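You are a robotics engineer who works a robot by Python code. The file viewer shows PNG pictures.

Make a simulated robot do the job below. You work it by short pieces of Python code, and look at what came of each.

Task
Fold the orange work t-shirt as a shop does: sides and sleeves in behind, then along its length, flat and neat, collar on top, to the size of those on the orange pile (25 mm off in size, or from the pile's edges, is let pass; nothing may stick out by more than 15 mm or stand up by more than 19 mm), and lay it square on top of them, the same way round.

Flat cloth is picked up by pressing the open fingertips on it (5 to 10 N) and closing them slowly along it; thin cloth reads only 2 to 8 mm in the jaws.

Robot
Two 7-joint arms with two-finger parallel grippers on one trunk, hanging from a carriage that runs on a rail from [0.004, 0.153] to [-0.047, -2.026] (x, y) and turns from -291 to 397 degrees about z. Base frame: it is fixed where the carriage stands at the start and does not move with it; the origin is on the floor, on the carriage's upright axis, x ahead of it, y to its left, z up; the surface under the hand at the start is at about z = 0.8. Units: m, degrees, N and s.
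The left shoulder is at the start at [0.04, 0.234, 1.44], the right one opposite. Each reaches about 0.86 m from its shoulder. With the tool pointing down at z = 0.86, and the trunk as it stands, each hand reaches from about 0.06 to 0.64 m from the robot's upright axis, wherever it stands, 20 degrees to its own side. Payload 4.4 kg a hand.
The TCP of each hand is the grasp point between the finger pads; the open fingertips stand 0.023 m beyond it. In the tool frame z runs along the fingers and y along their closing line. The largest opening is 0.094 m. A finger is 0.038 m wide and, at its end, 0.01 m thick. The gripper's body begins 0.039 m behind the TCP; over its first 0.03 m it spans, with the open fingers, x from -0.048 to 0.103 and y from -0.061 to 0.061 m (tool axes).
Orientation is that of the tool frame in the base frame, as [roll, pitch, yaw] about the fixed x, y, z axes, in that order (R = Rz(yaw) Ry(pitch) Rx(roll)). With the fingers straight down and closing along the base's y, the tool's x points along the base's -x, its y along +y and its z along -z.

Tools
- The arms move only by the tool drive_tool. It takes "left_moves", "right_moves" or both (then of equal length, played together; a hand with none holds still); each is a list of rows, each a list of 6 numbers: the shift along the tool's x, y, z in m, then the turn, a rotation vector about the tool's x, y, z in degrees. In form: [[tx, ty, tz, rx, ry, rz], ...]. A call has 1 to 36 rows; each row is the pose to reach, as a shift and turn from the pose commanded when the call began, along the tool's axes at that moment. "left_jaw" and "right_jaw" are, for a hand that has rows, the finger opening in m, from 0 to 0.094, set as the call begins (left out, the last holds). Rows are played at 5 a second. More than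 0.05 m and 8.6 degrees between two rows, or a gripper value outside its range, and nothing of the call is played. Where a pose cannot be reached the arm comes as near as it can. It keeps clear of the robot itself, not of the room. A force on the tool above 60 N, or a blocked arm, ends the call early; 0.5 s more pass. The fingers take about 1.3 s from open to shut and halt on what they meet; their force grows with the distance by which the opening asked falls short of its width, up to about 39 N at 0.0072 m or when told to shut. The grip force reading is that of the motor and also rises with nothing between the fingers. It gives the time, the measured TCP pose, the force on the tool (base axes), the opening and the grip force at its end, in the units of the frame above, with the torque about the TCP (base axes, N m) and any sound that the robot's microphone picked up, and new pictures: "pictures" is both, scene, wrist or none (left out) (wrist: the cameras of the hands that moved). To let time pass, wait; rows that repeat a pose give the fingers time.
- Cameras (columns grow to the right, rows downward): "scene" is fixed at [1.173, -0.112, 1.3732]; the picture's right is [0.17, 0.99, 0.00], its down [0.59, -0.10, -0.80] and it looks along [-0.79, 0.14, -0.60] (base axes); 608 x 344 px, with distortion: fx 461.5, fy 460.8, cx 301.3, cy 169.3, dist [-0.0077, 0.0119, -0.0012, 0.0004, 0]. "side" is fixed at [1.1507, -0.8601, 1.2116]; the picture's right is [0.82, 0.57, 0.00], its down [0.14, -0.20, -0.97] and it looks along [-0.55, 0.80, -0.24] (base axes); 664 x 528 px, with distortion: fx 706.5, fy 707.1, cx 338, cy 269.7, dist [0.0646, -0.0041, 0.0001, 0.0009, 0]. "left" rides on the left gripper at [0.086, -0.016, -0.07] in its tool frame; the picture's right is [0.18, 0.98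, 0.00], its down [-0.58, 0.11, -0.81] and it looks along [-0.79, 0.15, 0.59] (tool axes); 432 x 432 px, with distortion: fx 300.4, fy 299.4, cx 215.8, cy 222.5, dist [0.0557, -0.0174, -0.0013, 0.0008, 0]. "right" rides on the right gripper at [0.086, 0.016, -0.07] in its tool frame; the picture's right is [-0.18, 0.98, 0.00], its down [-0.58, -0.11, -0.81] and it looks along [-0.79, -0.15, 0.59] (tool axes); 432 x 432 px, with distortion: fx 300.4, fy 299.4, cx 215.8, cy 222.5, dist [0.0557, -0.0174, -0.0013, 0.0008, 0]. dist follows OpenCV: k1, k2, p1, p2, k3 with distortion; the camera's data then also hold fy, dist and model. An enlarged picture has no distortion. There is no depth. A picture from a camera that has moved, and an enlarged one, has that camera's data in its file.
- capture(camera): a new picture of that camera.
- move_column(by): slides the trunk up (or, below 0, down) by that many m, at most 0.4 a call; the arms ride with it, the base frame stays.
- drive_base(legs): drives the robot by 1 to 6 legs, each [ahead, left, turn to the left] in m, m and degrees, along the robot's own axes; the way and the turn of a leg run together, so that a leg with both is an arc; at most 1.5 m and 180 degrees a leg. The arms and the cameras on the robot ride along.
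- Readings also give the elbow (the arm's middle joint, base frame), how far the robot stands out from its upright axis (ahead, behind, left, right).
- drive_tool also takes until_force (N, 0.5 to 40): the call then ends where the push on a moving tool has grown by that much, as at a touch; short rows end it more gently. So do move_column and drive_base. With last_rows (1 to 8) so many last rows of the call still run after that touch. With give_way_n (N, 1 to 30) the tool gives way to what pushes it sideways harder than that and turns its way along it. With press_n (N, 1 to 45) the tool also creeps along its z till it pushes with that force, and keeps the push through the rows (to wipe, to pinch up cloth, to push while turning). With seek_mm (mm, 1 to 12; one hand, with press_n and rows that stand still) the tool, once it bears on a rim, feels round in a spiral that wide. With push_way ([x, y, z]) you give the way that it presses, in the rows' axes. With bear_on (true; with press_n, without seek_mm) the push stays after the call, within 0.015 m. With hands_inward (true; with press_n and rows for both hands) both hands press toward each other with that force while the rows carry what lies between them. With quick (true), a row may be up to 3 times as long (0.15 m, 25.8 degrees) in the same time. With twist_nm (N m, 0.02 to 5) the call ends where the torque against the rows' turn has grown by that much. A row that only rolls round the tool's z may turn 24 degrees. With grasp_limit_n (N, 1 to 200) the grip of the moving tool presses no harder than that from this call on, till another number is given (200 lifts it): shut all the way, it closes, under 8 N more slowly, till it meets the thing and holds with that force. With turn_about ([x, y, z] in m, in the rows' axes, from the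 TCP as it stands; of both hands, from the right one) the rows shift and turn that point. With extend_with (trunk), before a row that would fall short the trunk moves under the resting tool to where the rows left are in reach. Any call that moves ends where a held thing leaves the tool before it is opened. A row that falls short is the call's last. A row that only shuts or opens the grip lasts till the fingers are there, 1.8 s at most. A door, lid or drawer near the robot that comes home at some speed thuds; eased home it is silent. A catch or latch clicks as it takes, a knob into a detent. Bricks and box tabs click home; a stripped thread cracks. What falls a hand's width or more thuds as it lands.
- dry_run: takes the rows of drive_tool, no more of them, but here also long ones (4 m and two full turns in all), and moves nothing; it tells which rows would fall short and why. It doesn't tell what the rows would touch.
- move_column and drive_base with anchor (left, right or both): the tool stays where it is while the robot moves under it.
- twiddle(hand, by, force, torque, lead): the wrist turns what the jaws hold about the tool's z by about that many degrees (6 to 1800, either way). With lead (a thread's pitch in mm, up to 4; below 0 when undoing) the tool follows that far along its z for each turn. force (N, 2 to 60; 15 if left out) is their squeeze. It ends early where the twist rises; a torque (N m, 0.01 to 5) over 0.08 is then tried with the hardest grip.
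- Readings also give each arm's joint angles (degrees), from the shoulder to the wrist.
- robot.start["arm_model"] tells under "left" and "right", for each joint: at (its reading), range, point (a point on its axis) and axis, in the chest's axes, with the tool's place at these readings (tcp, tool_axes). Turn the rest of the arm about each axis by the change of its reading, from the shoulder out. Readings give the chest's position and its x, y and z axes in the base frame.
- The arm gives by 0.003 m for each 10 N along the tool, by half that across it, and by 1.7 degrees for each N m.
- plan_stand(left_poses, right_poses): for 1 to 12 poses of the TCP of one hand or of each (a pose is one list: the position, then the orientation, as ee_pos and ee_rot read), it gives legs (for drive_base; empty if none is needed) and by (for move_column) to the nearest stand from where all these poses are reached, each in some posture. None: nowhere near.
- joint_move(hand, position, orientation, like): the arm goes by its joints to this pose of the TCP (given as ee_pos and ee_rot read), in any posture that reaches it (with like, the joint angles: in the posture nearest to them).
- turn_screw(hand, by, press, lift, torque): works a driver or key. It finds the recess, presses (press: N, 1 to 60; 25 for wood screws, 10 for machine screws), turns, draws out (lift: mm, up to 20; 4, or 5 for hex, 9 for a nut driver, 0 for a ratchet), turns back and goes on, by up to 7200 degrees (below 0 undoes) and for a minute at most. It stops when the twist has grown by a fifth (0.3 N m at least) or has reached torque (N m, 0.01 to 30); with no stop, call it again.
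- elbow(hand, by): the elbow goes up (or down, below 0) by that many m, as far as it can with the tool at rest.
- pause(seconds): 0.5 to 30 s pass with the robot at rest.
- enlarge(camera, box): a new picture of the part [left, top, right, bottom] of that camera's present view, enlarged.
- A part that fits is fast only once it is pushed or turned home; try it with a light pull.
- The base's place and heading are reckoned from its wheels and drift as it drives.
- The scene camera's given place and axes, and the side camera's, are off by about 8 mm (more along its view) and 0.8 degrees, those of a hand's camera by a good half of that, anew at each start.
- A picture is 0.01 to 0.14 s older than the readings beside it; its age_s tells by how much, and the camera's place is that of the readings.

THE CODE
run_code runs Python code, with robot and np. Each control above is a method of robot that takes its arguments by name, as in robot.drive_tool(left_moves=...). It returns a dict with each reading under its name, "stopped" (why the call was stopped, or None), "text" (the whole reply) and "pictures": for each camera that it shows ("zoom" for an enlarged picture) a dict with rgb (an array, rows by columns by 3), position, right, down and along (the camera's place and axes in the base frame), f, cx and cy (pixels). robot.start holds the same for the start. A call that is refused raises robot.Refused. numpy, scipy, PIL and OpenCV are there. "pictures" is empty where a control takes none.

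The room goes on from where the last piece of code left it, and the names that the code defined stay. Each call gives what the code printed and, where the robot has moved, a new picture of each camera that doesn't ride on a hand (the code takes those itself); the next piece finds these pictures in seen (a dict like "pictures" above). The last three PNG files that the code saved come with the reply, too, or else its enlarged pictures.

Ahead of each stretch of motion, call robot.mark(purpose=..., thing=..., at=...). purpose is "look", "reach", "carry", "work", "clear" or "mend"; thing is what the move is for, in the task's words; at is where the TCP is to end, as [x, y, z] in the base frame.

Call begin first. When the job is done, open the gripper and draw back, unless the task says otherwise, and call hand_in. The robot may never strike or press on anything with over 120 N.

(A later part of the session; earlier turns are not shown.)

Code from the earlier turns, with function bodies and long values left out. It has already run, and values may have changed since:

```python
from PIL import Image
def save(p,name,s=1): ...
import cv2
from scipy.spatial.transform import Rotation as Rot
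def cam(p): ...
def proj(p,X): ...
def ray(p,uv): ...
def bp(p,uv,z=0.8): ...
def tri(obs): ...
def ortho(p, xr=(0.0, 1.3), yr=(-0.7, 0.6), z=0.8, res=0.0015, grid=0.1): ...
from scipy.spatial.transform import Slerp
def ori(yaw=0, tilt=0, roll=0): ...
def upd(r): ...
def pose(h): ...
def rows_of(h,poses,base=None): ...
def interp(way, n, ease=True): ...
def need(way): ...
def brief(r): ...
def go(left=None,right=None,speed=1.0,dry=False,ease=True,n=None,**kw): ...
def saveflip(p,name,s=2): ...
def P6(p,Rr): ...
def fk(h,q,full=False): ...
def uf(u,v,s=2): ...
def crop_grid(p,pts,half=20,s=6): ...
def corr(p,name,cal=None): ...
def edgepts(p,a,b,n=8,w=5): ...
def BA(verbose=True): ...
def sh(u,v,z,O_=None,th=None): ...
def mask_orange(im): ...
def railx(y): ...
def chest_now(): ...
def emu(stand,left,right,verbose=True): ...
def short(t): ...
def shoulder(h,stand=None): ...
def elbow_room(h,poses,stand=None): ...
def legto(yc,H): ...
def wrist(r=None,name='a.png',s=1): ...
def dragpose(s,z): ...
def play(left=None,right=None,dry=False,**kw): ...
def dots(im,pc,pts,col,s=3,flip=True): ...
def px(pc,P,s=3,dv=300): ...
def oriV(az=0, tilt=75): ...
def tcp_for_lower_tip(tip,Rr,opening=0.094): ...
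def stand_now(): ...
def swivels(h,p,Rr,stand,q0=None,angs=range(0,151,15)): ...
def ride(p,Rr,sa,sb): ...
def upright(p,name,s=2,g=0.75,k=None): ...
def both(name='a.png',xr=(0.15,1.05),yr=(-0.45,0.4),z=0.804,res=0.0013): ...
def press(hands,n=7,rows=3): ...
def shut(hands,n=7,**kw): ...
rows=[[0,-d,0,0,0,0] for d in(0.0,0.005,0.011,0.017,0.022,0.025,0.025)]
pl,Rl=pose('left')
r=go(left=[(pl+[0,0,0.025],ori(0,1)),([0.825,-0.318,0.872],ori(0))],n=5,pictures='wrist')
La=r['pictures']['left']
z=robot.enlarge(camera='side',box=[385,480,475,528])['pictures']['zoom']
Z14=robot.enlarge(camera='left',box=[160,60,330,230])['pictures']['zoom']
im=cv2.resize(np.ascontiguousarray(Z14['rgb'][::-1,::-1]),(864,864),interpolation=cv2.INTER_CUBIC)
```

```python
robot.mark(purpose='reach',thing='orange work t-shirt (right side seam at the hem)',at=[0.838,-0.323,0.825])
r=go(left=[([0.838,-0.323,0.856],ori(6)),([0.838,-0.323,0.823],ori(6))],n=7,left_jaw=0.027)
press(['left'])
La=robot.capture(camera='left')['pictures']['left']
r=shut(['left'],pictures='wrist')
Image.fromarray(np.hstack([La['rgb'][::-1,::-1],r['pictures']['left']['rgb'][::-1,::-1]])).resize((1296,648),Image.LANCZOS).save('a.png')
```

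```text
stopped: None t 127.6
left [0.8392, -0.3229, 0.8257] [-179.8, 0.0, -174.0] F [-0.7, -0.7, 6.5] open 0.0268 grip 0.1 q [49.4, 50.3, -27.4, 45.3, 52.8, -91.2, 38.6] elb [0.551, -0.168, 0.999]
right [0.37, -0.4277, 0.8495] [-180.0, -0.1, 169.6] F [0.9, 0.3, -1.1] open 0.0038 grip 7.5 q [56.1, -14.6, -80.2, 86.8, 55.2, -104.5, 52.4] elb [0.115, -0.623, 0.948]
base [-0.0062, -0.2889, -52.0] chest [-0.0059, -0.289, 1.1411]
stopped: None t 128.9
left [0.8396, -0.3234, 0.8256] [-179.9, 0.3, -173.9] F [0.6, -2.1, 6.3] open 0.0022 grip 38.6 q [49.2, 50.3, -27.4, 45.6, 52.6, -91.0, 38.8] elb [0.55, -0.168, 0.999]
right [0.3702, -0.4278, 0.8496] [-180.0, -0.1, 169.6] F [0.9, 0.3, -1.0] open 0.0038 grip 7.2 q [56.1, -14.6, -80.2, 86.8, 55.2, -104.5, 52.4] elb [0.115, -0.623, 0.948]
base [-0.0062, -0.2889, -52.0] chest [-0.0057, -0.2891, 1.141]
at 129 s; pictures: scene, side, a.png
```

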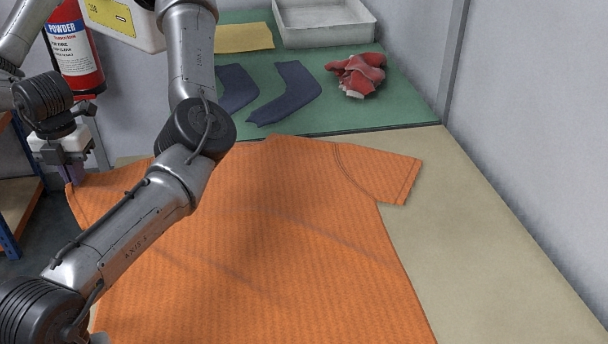

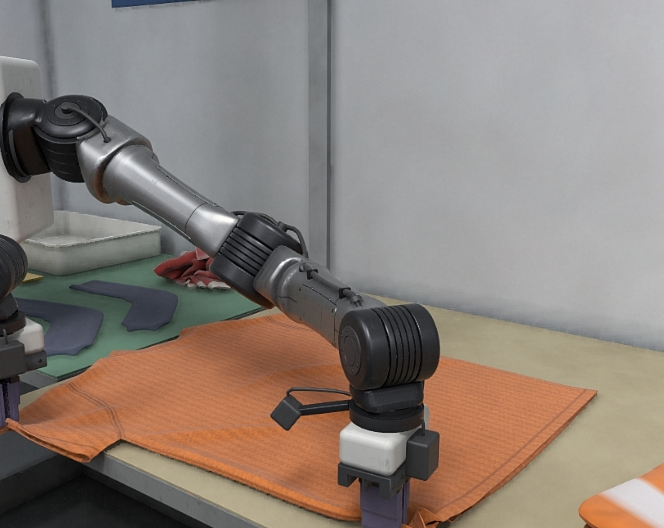

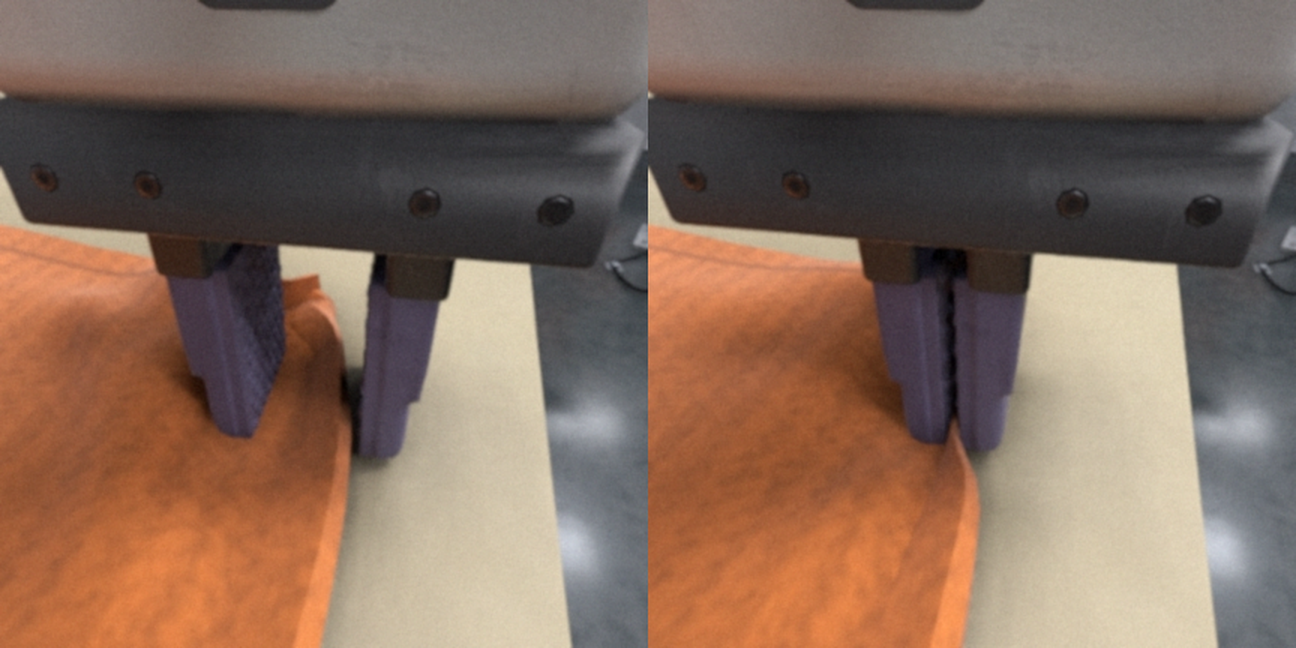

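```python
pl,Rl=pose('left');pr,Rr_=pose('right')
wl=[(pl+[0.003,-0.012,0.028],ori(5,2)),(np.array([0.858,-0.375,0.862]),ori(0,10)),(np.array([0.868,-0.438,0.856]),ori(-4,18))]
wr=[(np.array([0.378,-0.455,0.855]),ori(-10)),(np.array([0.396,-0.547,0.853]),ori(-10))]
t=go(left=wl,right=wr,n=14,dry=True)
if 'every' in t['text']:
    robot.mark(purpose='work',thing='orange work t-shirt (draw it flat before the first side fold)',at=[0.868,-0.438,0.856])
    r=go(left=wl,right=wr,n=14,pictures='wrist');wrist(r,'b.png',s=1.3);both(yr=(-0.6,0.25))
```

```text
14 every row is in reach
stopped: None t 132.2
left [0.8656, -0.4378, 0.8526] [-179.6, 17.7, 176.0] F [-1.1, -1.3, 1.0] open 0.0022 grip 39.0 q [59.5, 40.4, -34.2, 40.1, 39.2, -77.9, 35.9] elb [0.549, -0.246, 1.013]
right [0.3948, -0.5463, 0.8529] [180.0, -0.1, 170.2] F [0.9, 0.3, 0.4] open 0.0038 grip 7.5 q [65.6, -6.6, -80.9, 78.9, 63.7, -96.3, 40.0] elb [0.1, -0.685, 0.993]
base [-0.0062, -0.2889, -52.0] chest [-0.0065, -0.2888, 1.1414]
at 132 s; pictures: scene, side, b.png, a.png
```

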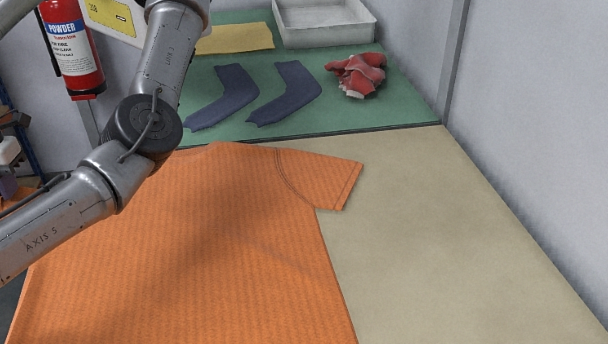

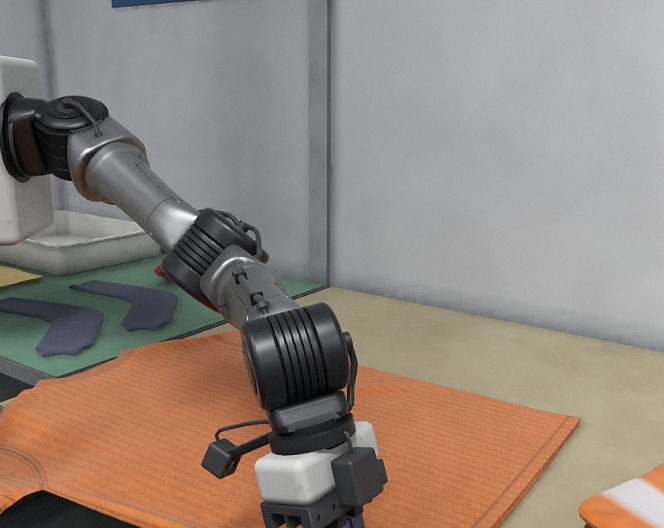

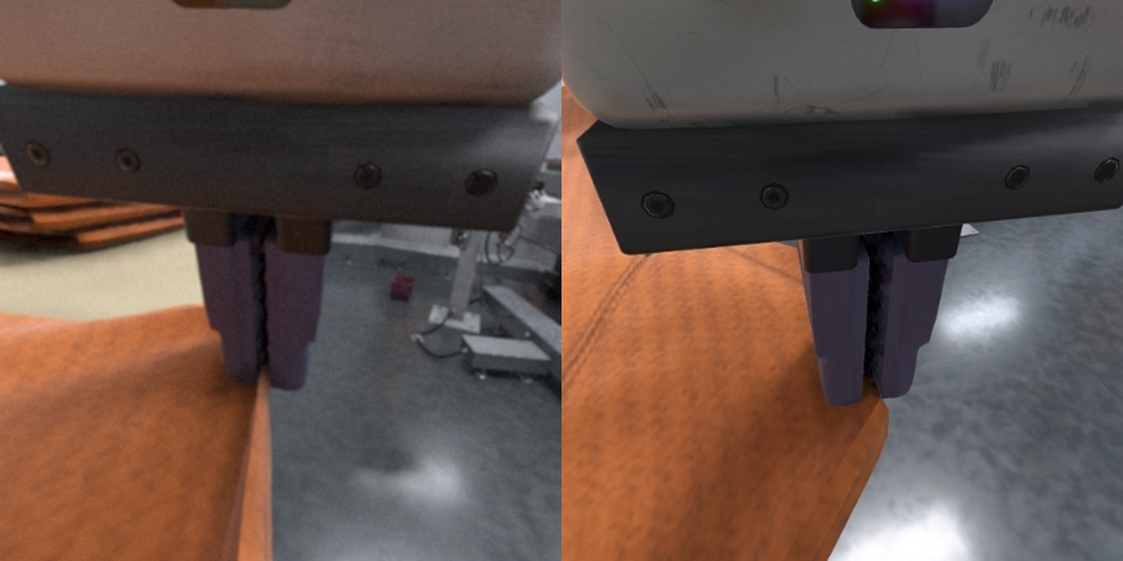

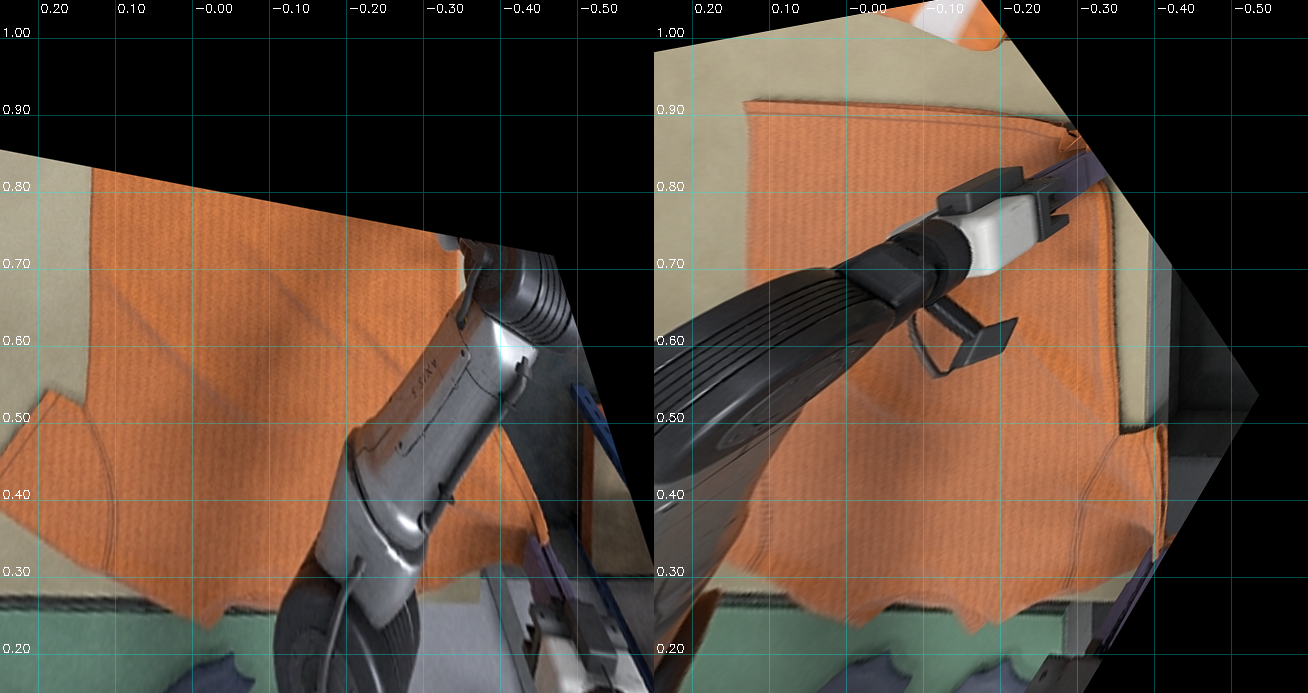

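```python
def fresh(): return {k:robot.capture(camera=k)['pictures'][k] for k in('scene','side')}
def both(name='a.png',xr=(0.15,1.05),yr=(-0.55,0.3),z=0.804,res=0.0013):
    F=fresh();Image.fromarray(np.hstack([ortho(corr(F[k],k),xr=xr,yr=yr,z=z,res=res) for k in('scene','side')])).save(name);return F
F=both()
def extent(p,k,xs,z=0.804,yr=(-0.55,0.39)):
    im=ortho(corr(p,k),xr=(0.15,1.05),yr=yr,z=z,res=0.001,grid=0);m=mask_orange(im)
    for x in xs:
        i=np.where(m[int(round((1.05-x)/0.001))])[0]
        if len(i): print('%s x=%.2f y %.3f .. %.3f'%(k,x,yr[1]-i[0]*0.001,yr[1]-i[-1]*0.001))
extent(F['scene'],'scene',(0.55,0.6,0.7,0.78));extent(F['side'],'side',(0.8,0.85,0.9))
```

```text
scene x=0.55 y 0.021 .. -0.464
scene x=0.60 y 0.020 .. -0.469
scene x=0.70 y 0.022 .. -0.463
scene x=0.78 y 0.024 .. -0.147
side x=0.80 y 0.021 .. -0.252
side x=0.85 y 0.022 .. -0.322
side x=0.90 y 0.025 .. -0.286
at 133 s; pictures: a.png
```

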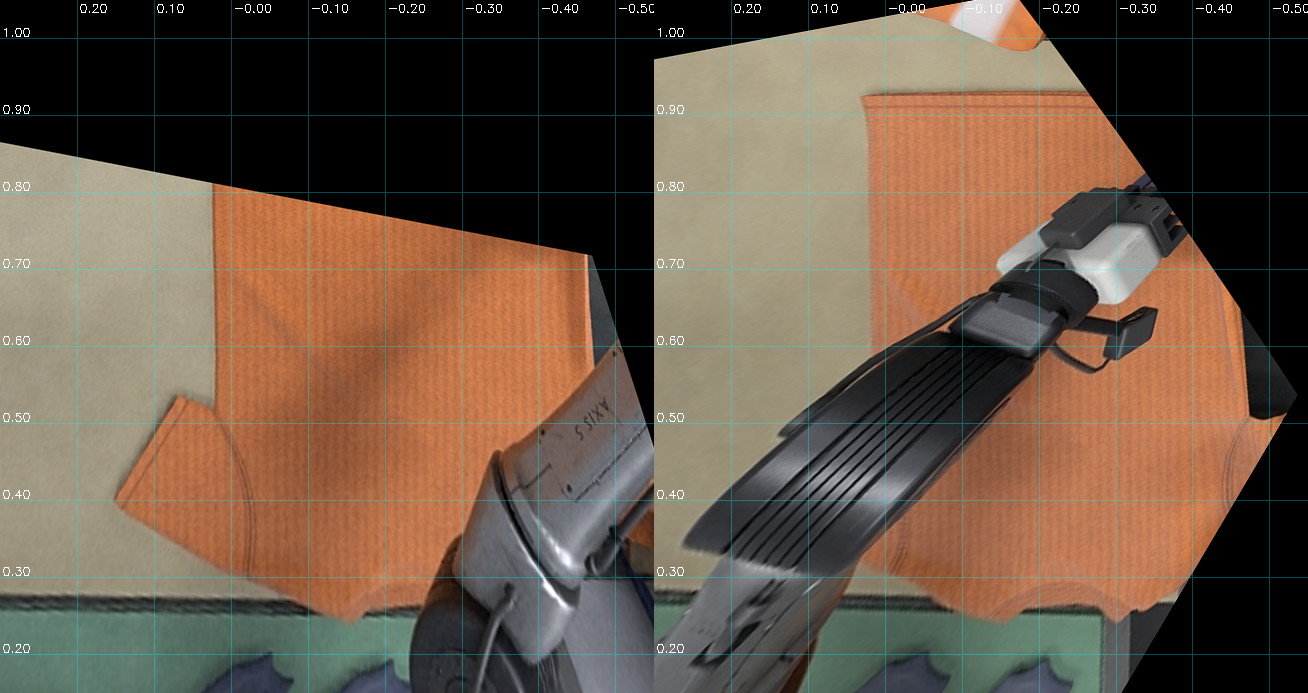

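```python
def tip2tcp(tip,Rr): return (np.array(tip,float)-Rr.apply([0,0,0.023]),Rr)
yc_=-0.370;zc=0.803
def arc(x,R,phi,k,o,sgn=1,yc=None):
    a=np.radians(phi);return tip2tcp([x,(yc_ if yc is None else yc)-sgn*R*k*np.cos(a),zc+R*k*np.sin(a)],o)
A_l=[arc(0.872,0.075,p,1.0,ori(y,t)) for p,y,t in[(35,-6,22),(55,-9,28),(75,-12,33),(92,-14,37)]]
A_r=[arc(x,0.183,p,k,ori(y)) for x,p,k,y in[(0.396,20,0.98,-9),(0.397,40,0.96,-7),(0.398,58,0.95,-4),(0.399,74,0.94,-2)]]
C_l=[arc(0.872,0.075,p,k,ori(y,t)) for p,k,y,t in[(105,1.0,-12,36),(120,1.0,-9,34),(135,0.99,-6,32),(148,0.98,-3,30),(156,0.98,0,29),(158,0.98,0,28)]]
C_r=[arc(x,0.183,p,k,ori(y)) for x,p,k,y in[(0.40,95,0.94,1),(0.401,115,0.94,3),(0.402,133,0.94,6),(0.403,150,0.95,8),(0.404,164,0.96,10),(0.405,173,0.975,12)]]
go(left=A_l,right=A_r,dry=True)
for S_ in[(-0.12,-52,1.141),(-0.09,-52,1.141),(-0.06,-52,1.141),(-0.09,-48,1.141)]:
    print(S_,emu(S_,[A_l[-1]]+C_l,[A_r[-1]]+C_r,False)[:170],'|',elbow_room('left',[A_l[-1]]+C_l,S_))
print(C_l[-1][0],C_r[-1][0])
```

```text
6 every row is in reach
(-0.12, -52, 1.141) right hand would fall short: row 7 (row 7: joint 2 at its end (1 is at the shoulder); short by 0.028 m and 2.0 degrees; no clear posture reaches the last pose from here;  | reach max 0.665, elbow y max -0.056, z min 0.947
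(-0.09, -52, 1.141) every row is in reach | reach max 0.679, elbow y max -0.061, z min 0.966
(-0.06, -52, 1.141) every row is in reach | reach max 0.693, elbow y max -0.071, z min 0.991
(-0.09, -48, 1.141) every row is in reach | reach max 0.693, elbow y max -0.076, z min 0.990
[ 0.86120215 -0.30185199  0.85084138] [ 0.405      -0.19290495  0.84774454]
at 133 s; pictures: scene, side
```

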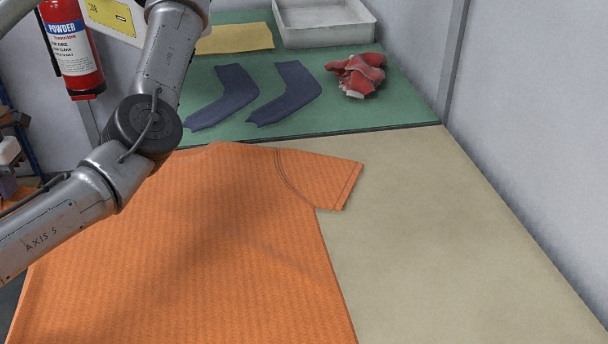

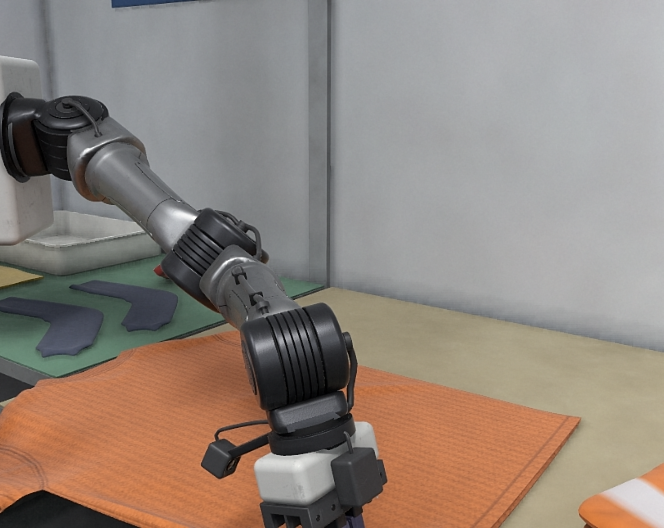

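```python
def sync(wl,wr,speed=1.0,n=None,ease=True):
    WL=[pose('left')]+list(wl);WR=[pose('right')]+list(wr)
    d=[max(need(WL[i:i+2]),need(WR[i:i+2]),1e-6) for i in range(len(WL)-1)];s=np.r_[0,np.cumsum(d)]
    if n is None:n=int(np.ceil(s[-1]*(1.33 if ease else 1.03)/speed))
    u=np.arange(1,n+1)/n
    if ease:u=0.5*u+0.5*(1-np.cos(np.pi*u))/2
    t=np.clip(u*s[-1],0,s[-1]);out=[]
    for W_ in(WL,WR):
        P=np.array([w[0] for w in W_],float);sl=Slerp(s,Rot.concatenate([w[1] for w in W_]))
        out.append([(np.array([np.interp(x,s,P[:,k]) for k in range(3)]),sl(x)) for x in t])
    return out
robot.mark(purpose='work',thing='orange work t-shirt (fold the right side and sleeve in)',at=[float(x) for x in C_r[-1][0]])
r=play(*sync(A_l,A_r,speed=0.6))
if not r['stopped']:
    r=upd(robot.drive_base(legs=[legto(-0.085,-52)],anchor='both'));brief(r)
wrist(None,'b.png',s=1.3)
```

```text
stopped: None t 134.9
left [0.8593, -0.3646, 0.8969] [-180.0, 36.8, 166.0] F [-0.5, -1.5, 0.1] open 0.0022 grip 38.8 q [39.6, 59.2, -29.1, 74.0, 40.0, -68.1, 41.3] elb [0.543, -0.102, 1.002]
right [0.3993, -0.4173, 0.9914] [179.8, 0.0, 177.7] F [2.4, -0.1, -0.9] open 0.0038 grip 7.2 q [85.9, -18.9, -84.5, 82.8, 85.3, -96.1, 51.5] elb [0.164, -0.643, 1.121]
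base [-0.0062, -0.2889, -52.0] chest [-0.0064, -0.2891, 1.1424]
stopped: None t 140.2
left [0.8604, -0.3572, 0.896] [180.0, 36.7, 166.3] F [0.7, -1.5, 0.4] open 0.0022 grip 38.7 q [64.2, 30.5, -37.6, 40.3, 24.4, -65.4, 39.2] elb [0.535, -0.103, 1.019]
right [0.4007, -0.4128, 0.991] [-179.8, 0.0, 178.0] F [2.0, -0.8, 0.4] open 0.0038 grip 7.1 q [86.7, -0.5, -83.4, 78.4, 85.2, -95.9, 28.8] elb [0.098, -0.53, 1.123]
base [0.0001, -0.0818, -51.6] chest [-0.0023, -0.0818, 1.1407]
at 140 s; pictures: scene, side, b.png
```

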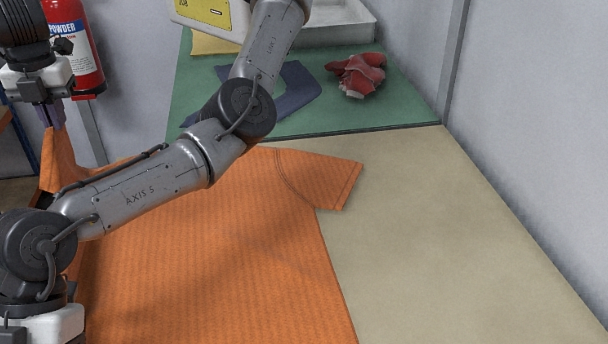

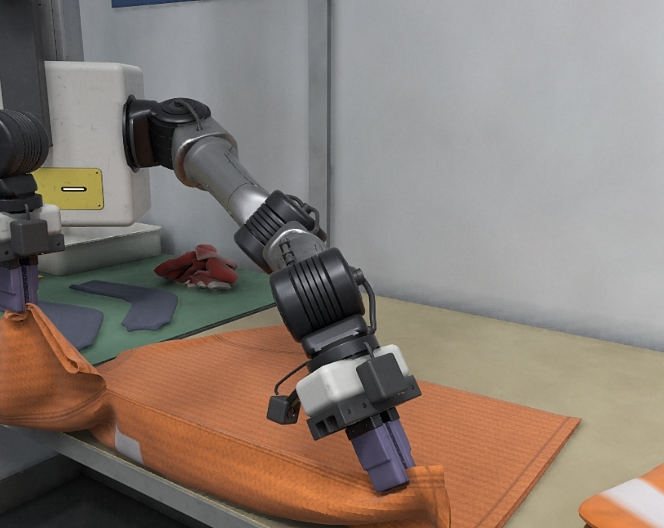

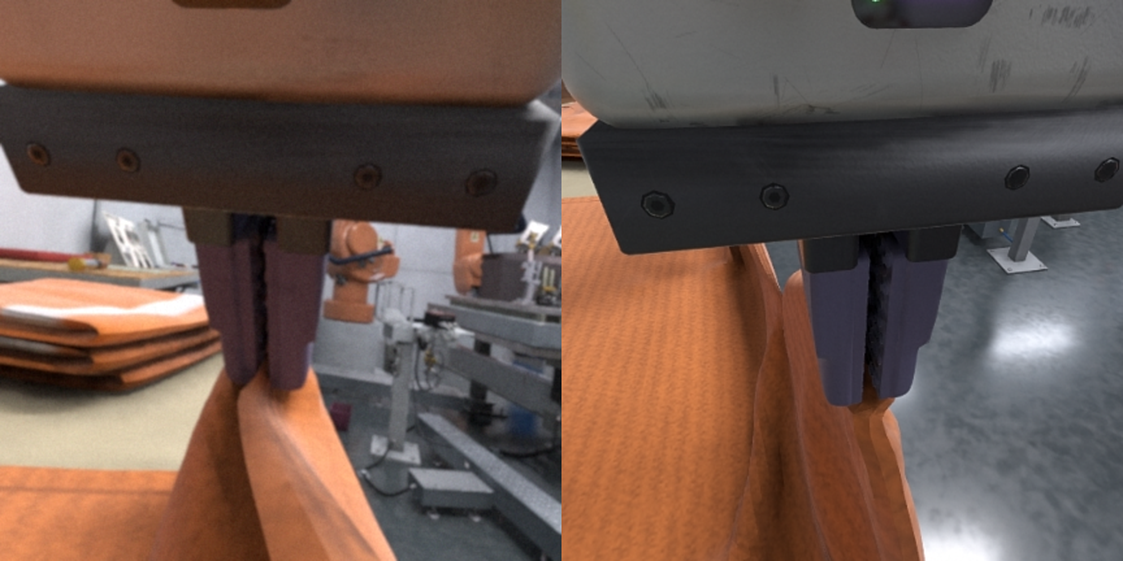

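```python
z=robot.enlarge(camera='side',box=[0,280,220,480])['pictures']['zoom'];save(z,'a.png',1.3)
z=robot.enlarge(camera='side',box=[340,430,480,528])['pictures']['zoom'];save(z,'b.png',1.3)
z=robot.enlarge(camera='scene',box=[0,90,200,260])['pictures']['zoom'];save(z,'c.png',1.6)
```

```text
at 140 s; pictures: a.png, b.png, c.png
```

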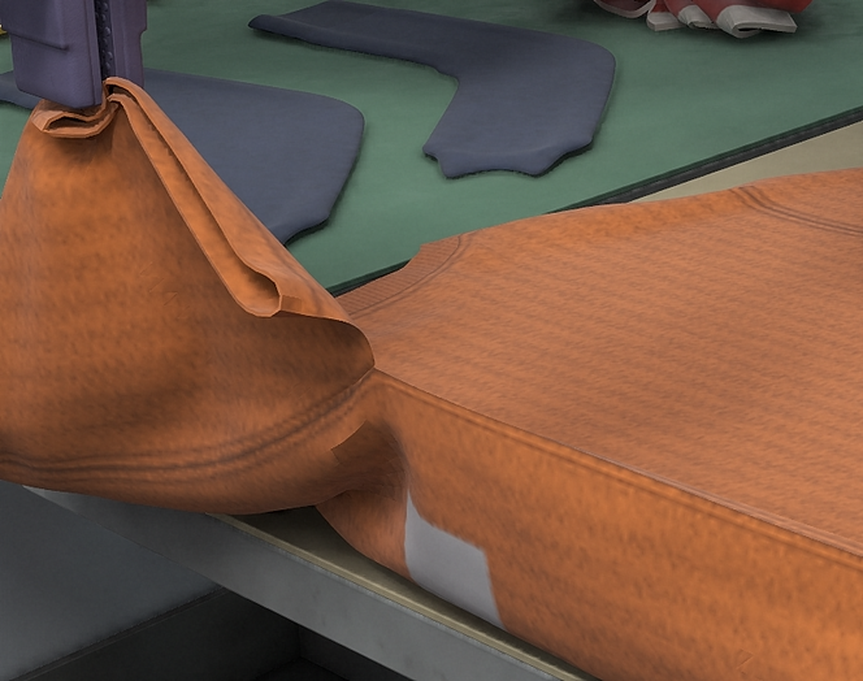

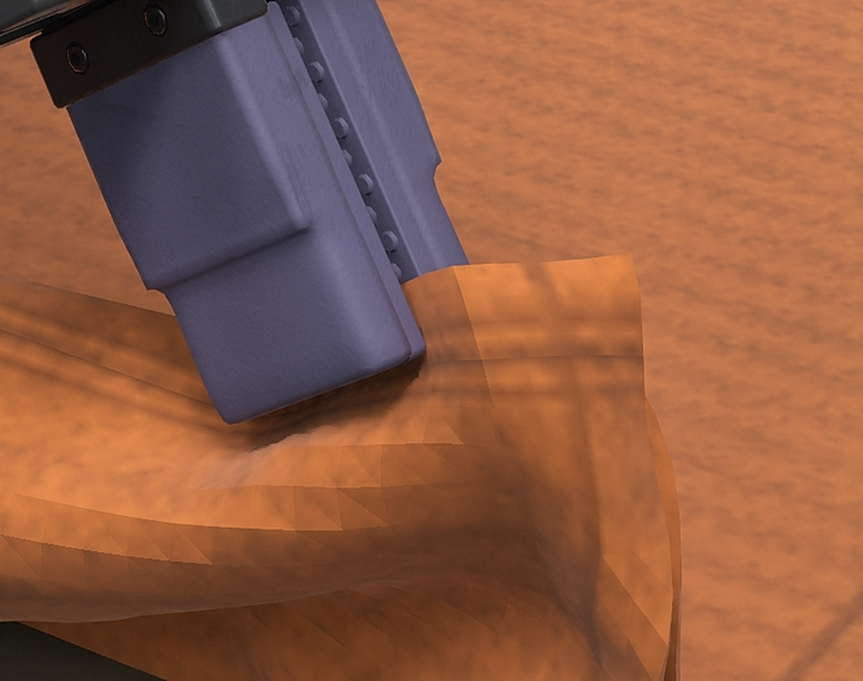

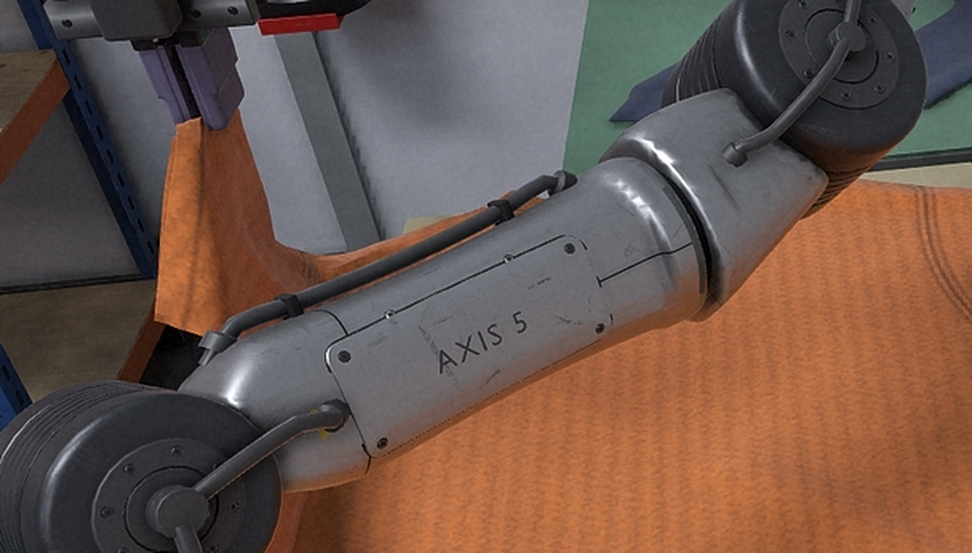

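```python
C_l=[arc(0.872,R,p,1.0,ori(y,t)) for R,p,y,t in[(0.08,108,-12,36),(0.084,122,-9,34),(0.088,136,-6,31),(0.091,148,-3,29),(0.094,158,0,27),(0.096,164,0,26)]]
C_r=[arc(x,0.183,p,k,ori(y)) for x,p,k,y in[(0.40,95,0.95,1),(0.401,115,0.95,3),(0.402,133,0.95,6),(0.403,150,0.955,8),(0.404,164,0.965,10),(0.405,174,0.975,12)]]
W=sync(C_l,C_r,speed=0.55)
if play(*W,dry=True):
    r=play(*W,pictures='wrist');wrist(r,'b.png',s=1.3);F=both()
```

```text
every row is in reach
stopped: None t 144.0
left [0.8626, -0.2772, 0.8507] [180.0, 25.9, 179.8] F [0.3, -1.9, 1.6] open 0.0022 grip 39.3 q [59.1, 35.0, -33.0, 41.2, 27.5, -74.4, 45.6] elb [0.541, -0.067, 1.001]
right [0.4052, -0.1927, 0.845] [-179.9, -0.2, -167.8] F [0.7, -0.1, 0.4] open 0.0036 grip 7.0 q [73.0, -20.6, -96.9, 77.4, 74.8, -86.1, 35.7] elb [0.166, -0.412, 1.038]
base [0.0001, -0.0818, -51.6] chest [-0.0021, -0.0818, 1.141]
at 144 s; pictures: scene, side, b.png, a.png
```

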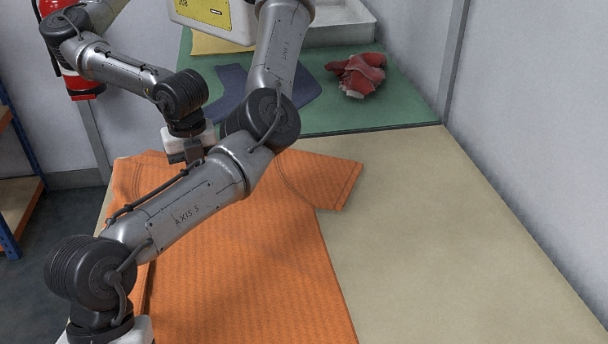

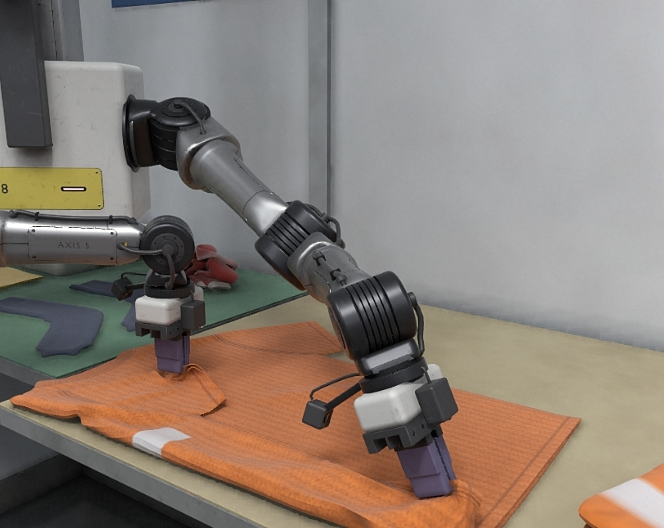

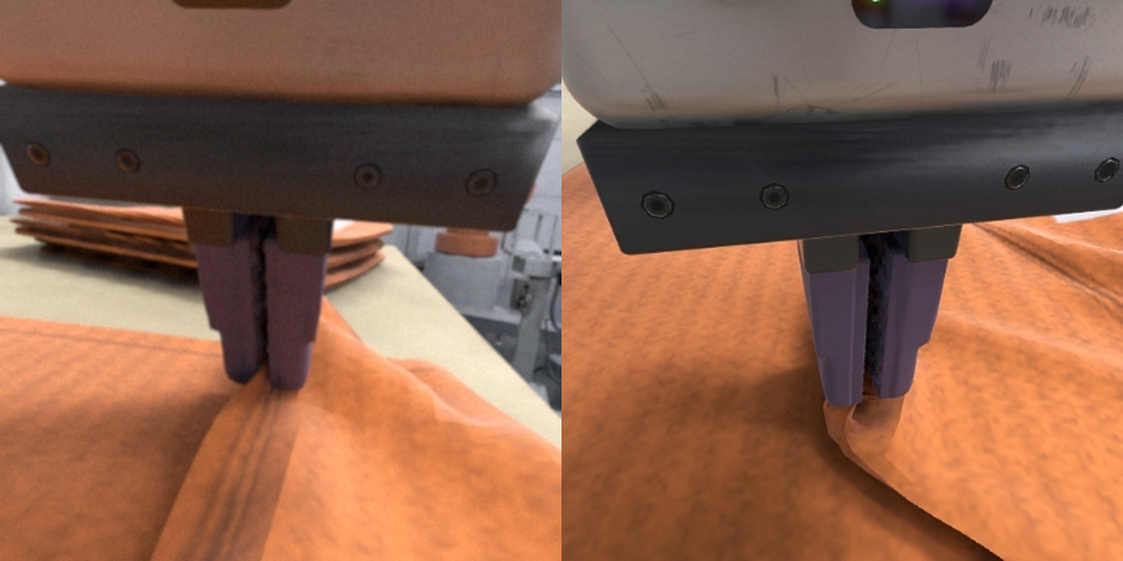

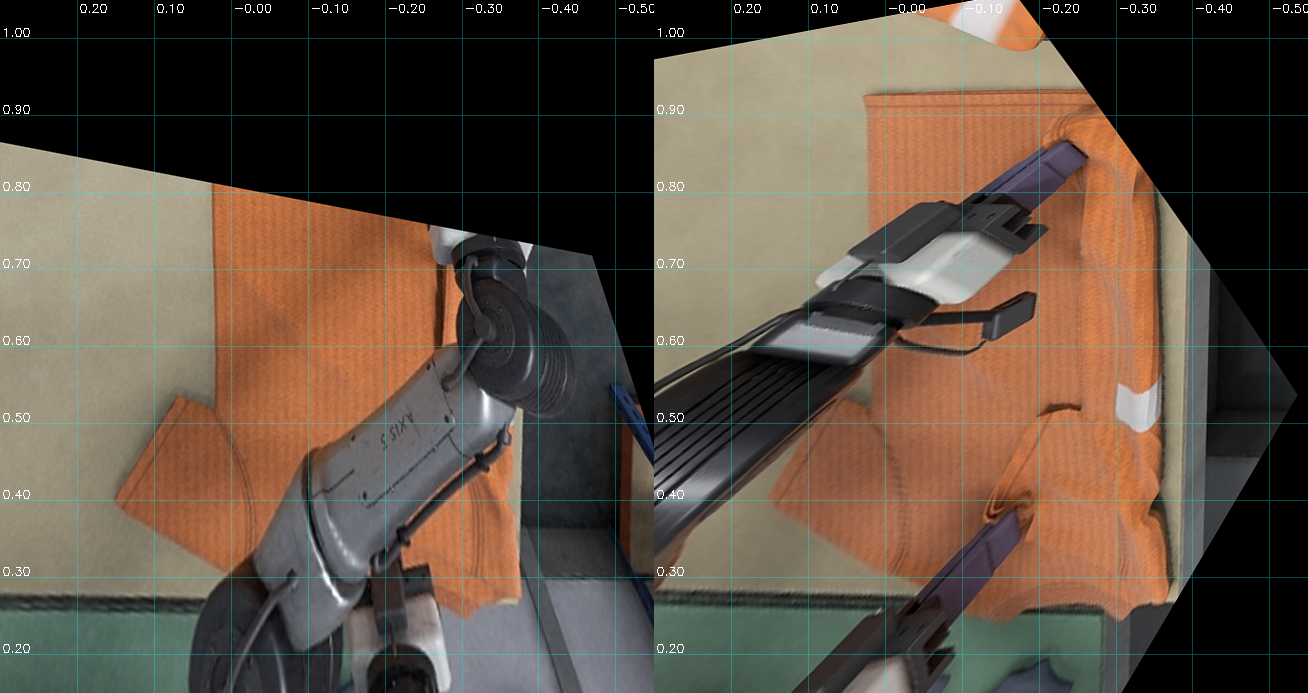

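```python
pl,Rl=pose('left');pr,Rr_=pose('right')
l0=[(pl+[0,0.002,-0.004],Rl),(pl+[0,0.006,-0.005],Rl),(pl+[0,0.011,-0.003],Rl),(pl+[-0.002,0.016,0.008],Rl)]
r0=[(pr+[0,0.002,-0.002],Rr_),(pr+[0,0.005,-0.003],Rr_),(pr+[0,0.008,-0.001],Rr_),(pr+[0,0.011,0.01],Rr_)]
WL=[l0[-1],(pl+[-0.02,0.03,0.06],ori(0,22)),(np.array([0.66,-0.05,0.99]),ori(0,5))];WR=[r0[-1],(pr+[0,0.005,0.07],Rr_),(np.array([0.44,-0.32,0.99]),ori(0))]
n=int(np.ceil(max(need(WL),need(WR))*1.33));wl=l0+interp(WL,n);wr=r0+interp(WR,n)
print(elbow_room('left',wl))
if play(wl,wr,dry=True):
    robot.mark(purpose='clear',thing='orange work t-shirt (right side folded)',at=[0.66,-0.05,0.99])
    r=play(wl,wr,left_jaw=0.03,right_jaw=0.03)
    z=robot.enlarge(camera='side',box=[0,320,300,500])['pictures']['zoom'];save(z,'b.png',1.6)
    z=robot.enlarge(camera='side',box=[230,400,530,528])['pictures']['zoom'];save(z,'c.png',1.6)
```

```text
reach max 0.677, elbow y max 0.249, z min 0.878
every row is in reach
stopped: None t 147.7
left [0.6583, -0.0513, 0.9892] [180.0, 5.3, -179.8] F [0.4, -1.4, 1.0] open 0.0304 grip 0.1 q [12.4, 96.7, -16.3, 112.1, 89.6, -82.5, 72.6] elb [0.513, 0.247, 1.182]
right [0.4395, -0.3202, 0.9896] [179.6, 0.0, 179.9] F [0.9, 0.9, 0.9] open 0.0296 grip 0.1 q [85.8, -12.7, -82.9, 72.0, 84.0, -96.1, 32.6] elb [0.149, -0.469, 1.119]
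base [0.0001, -0.0818, -51.6] chest [-0.002, -0.0816, 1.1412]
at 148 s; pictures: scene, side, b.png, c.png
```

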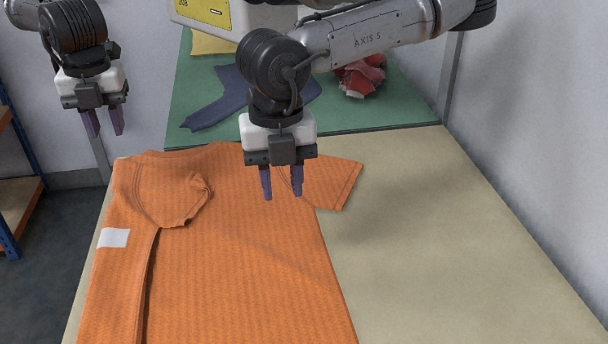

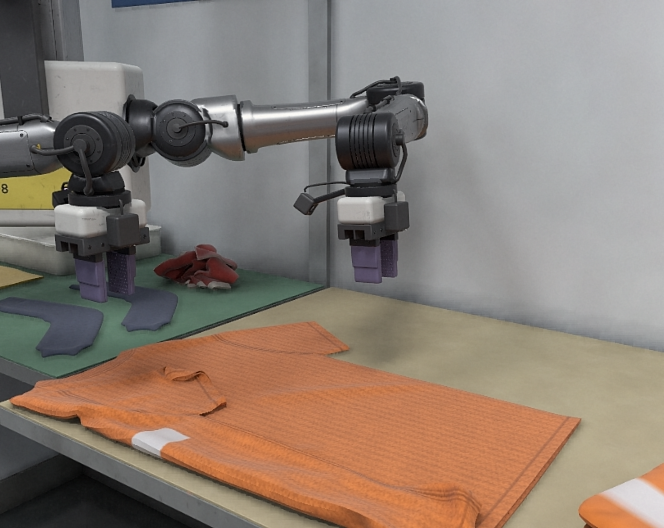

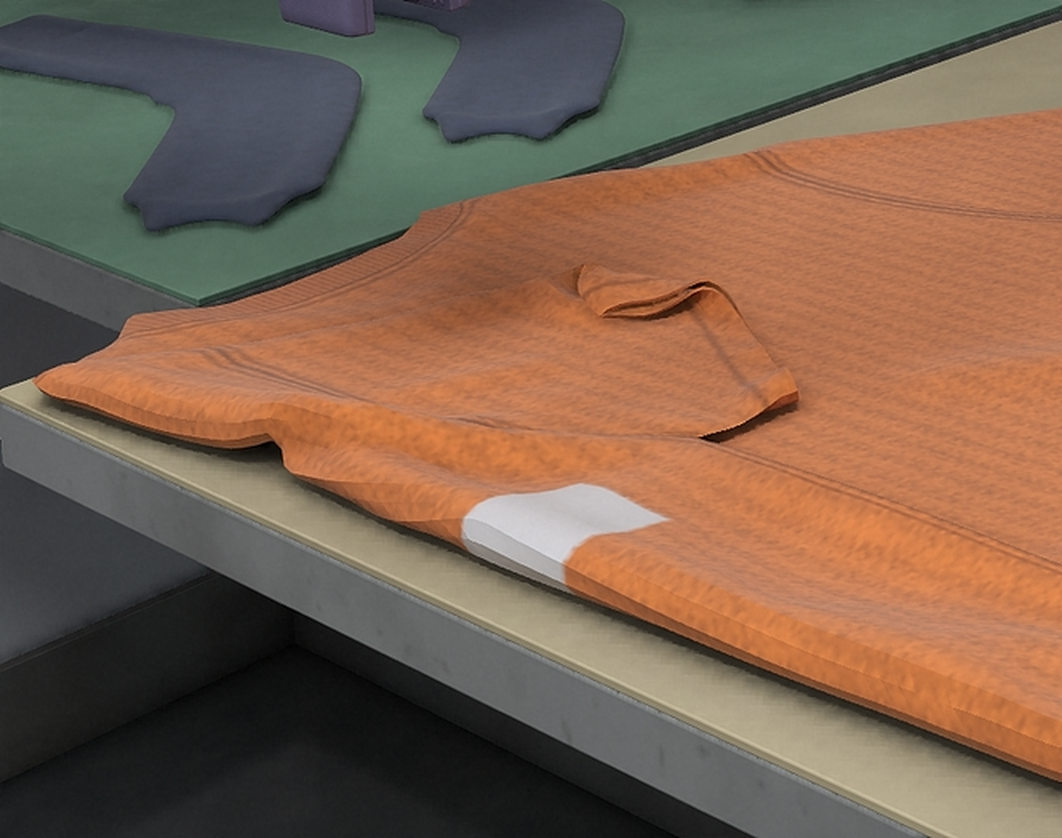

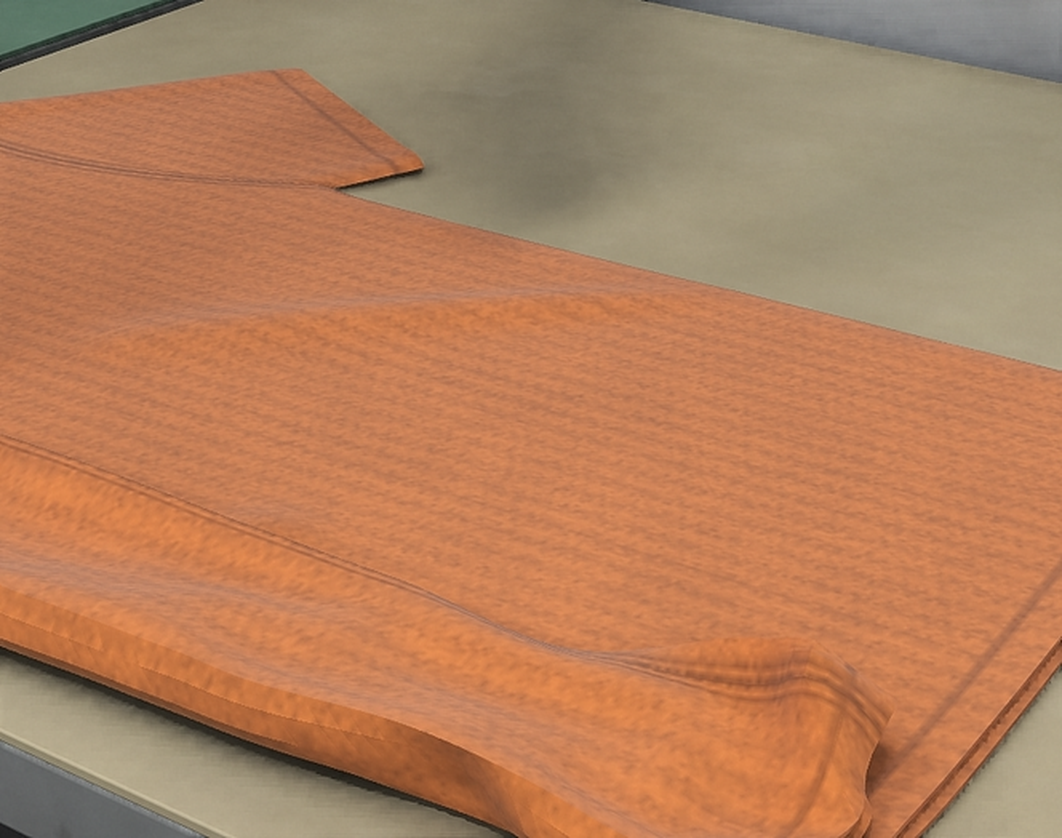

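```python
s0=stand_now();S_=(-0.27,5,1.141)
for f in(0,0.25,0.5,0.75,1):
    s=tuple(a+(b-a)*f for a,b in zip(s0,S_));print(np.round(s,2),elbow_room('left',[pose('left')],s),'|',elbow_room('right',[pose('right')],s))
robot.mark(purpose='reach',thing='orange work t-shirt (left sleeve and hem corner)',at=[0.40,0.125,0.87])
r=upd(robot.drive_base(legs=[legto(-0.27,5)],anchor='both'));brief(r)
F=both(xr=(0.2,1.0),yr=(-0.45,0.25),res=0.001,z=0.808)
z=robot.enlarge(camera='scene',box=[130,140,260,240])['pictures']['zoom'];ZS=z;save(z,'b.png',1.6)
```

```text
[ -0.08 -51.66   1.14] reach max 0.444, elbow y max 0.249, z min 0.876 | reach max 0.603, elbow y max -0.114, z min 0.967
[ -0.13 -37.5    1.14] reach max 0.479, elbow y max 0.236, z min 0.891 | reach max 0.553, elbow y max -0.114, z min 0.931
[ -0.18 -23.33   1.14] reach max 0.523, elbow y max 0.213, z min 0.913 | reach max 0.507, elbow y max -0.119, z min 0.905
[-0.22 -9.17  1.14] reach max 0.574, elbow y max 0.174, z min 0.944 | reach max 0.464, elbow y max -0.129, z min 0.885
[-0.27  5.    1.14] reach max 0.630, elbow y max 0.112, z min 0.991 | reach max 0.425, elbow y max -0.141, z min 0.869
stopped: None t 156.3
left [0.6567, -0.0421, 0.9894] [179.9, 5.1, -179.3] F [0.4, -0.7, 0.8] open 0.0304 grip 0.0 q [72.4, 13.0, -49.5, 62.3, 52.8, -107.1, 30.5] elb [0.363, 0.093, 1.048]
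right [0.4399, -0.3138, 0.9898] [179.8, 0.3, -179.3] F [2.2, 0.5, 0.7] open 0.0296 grip 0.1 q [82.1, 36.3, -78.6, 118.8, 87.3, -98.7, 86.6] elb [0.392, -0.634, 1.103]
base [-0.0056, -0.2403, 5.7] chest [-0.0055, -0.2395, 1.1406]
at 156 s; pictures: scene, side, a.png, b.png
```

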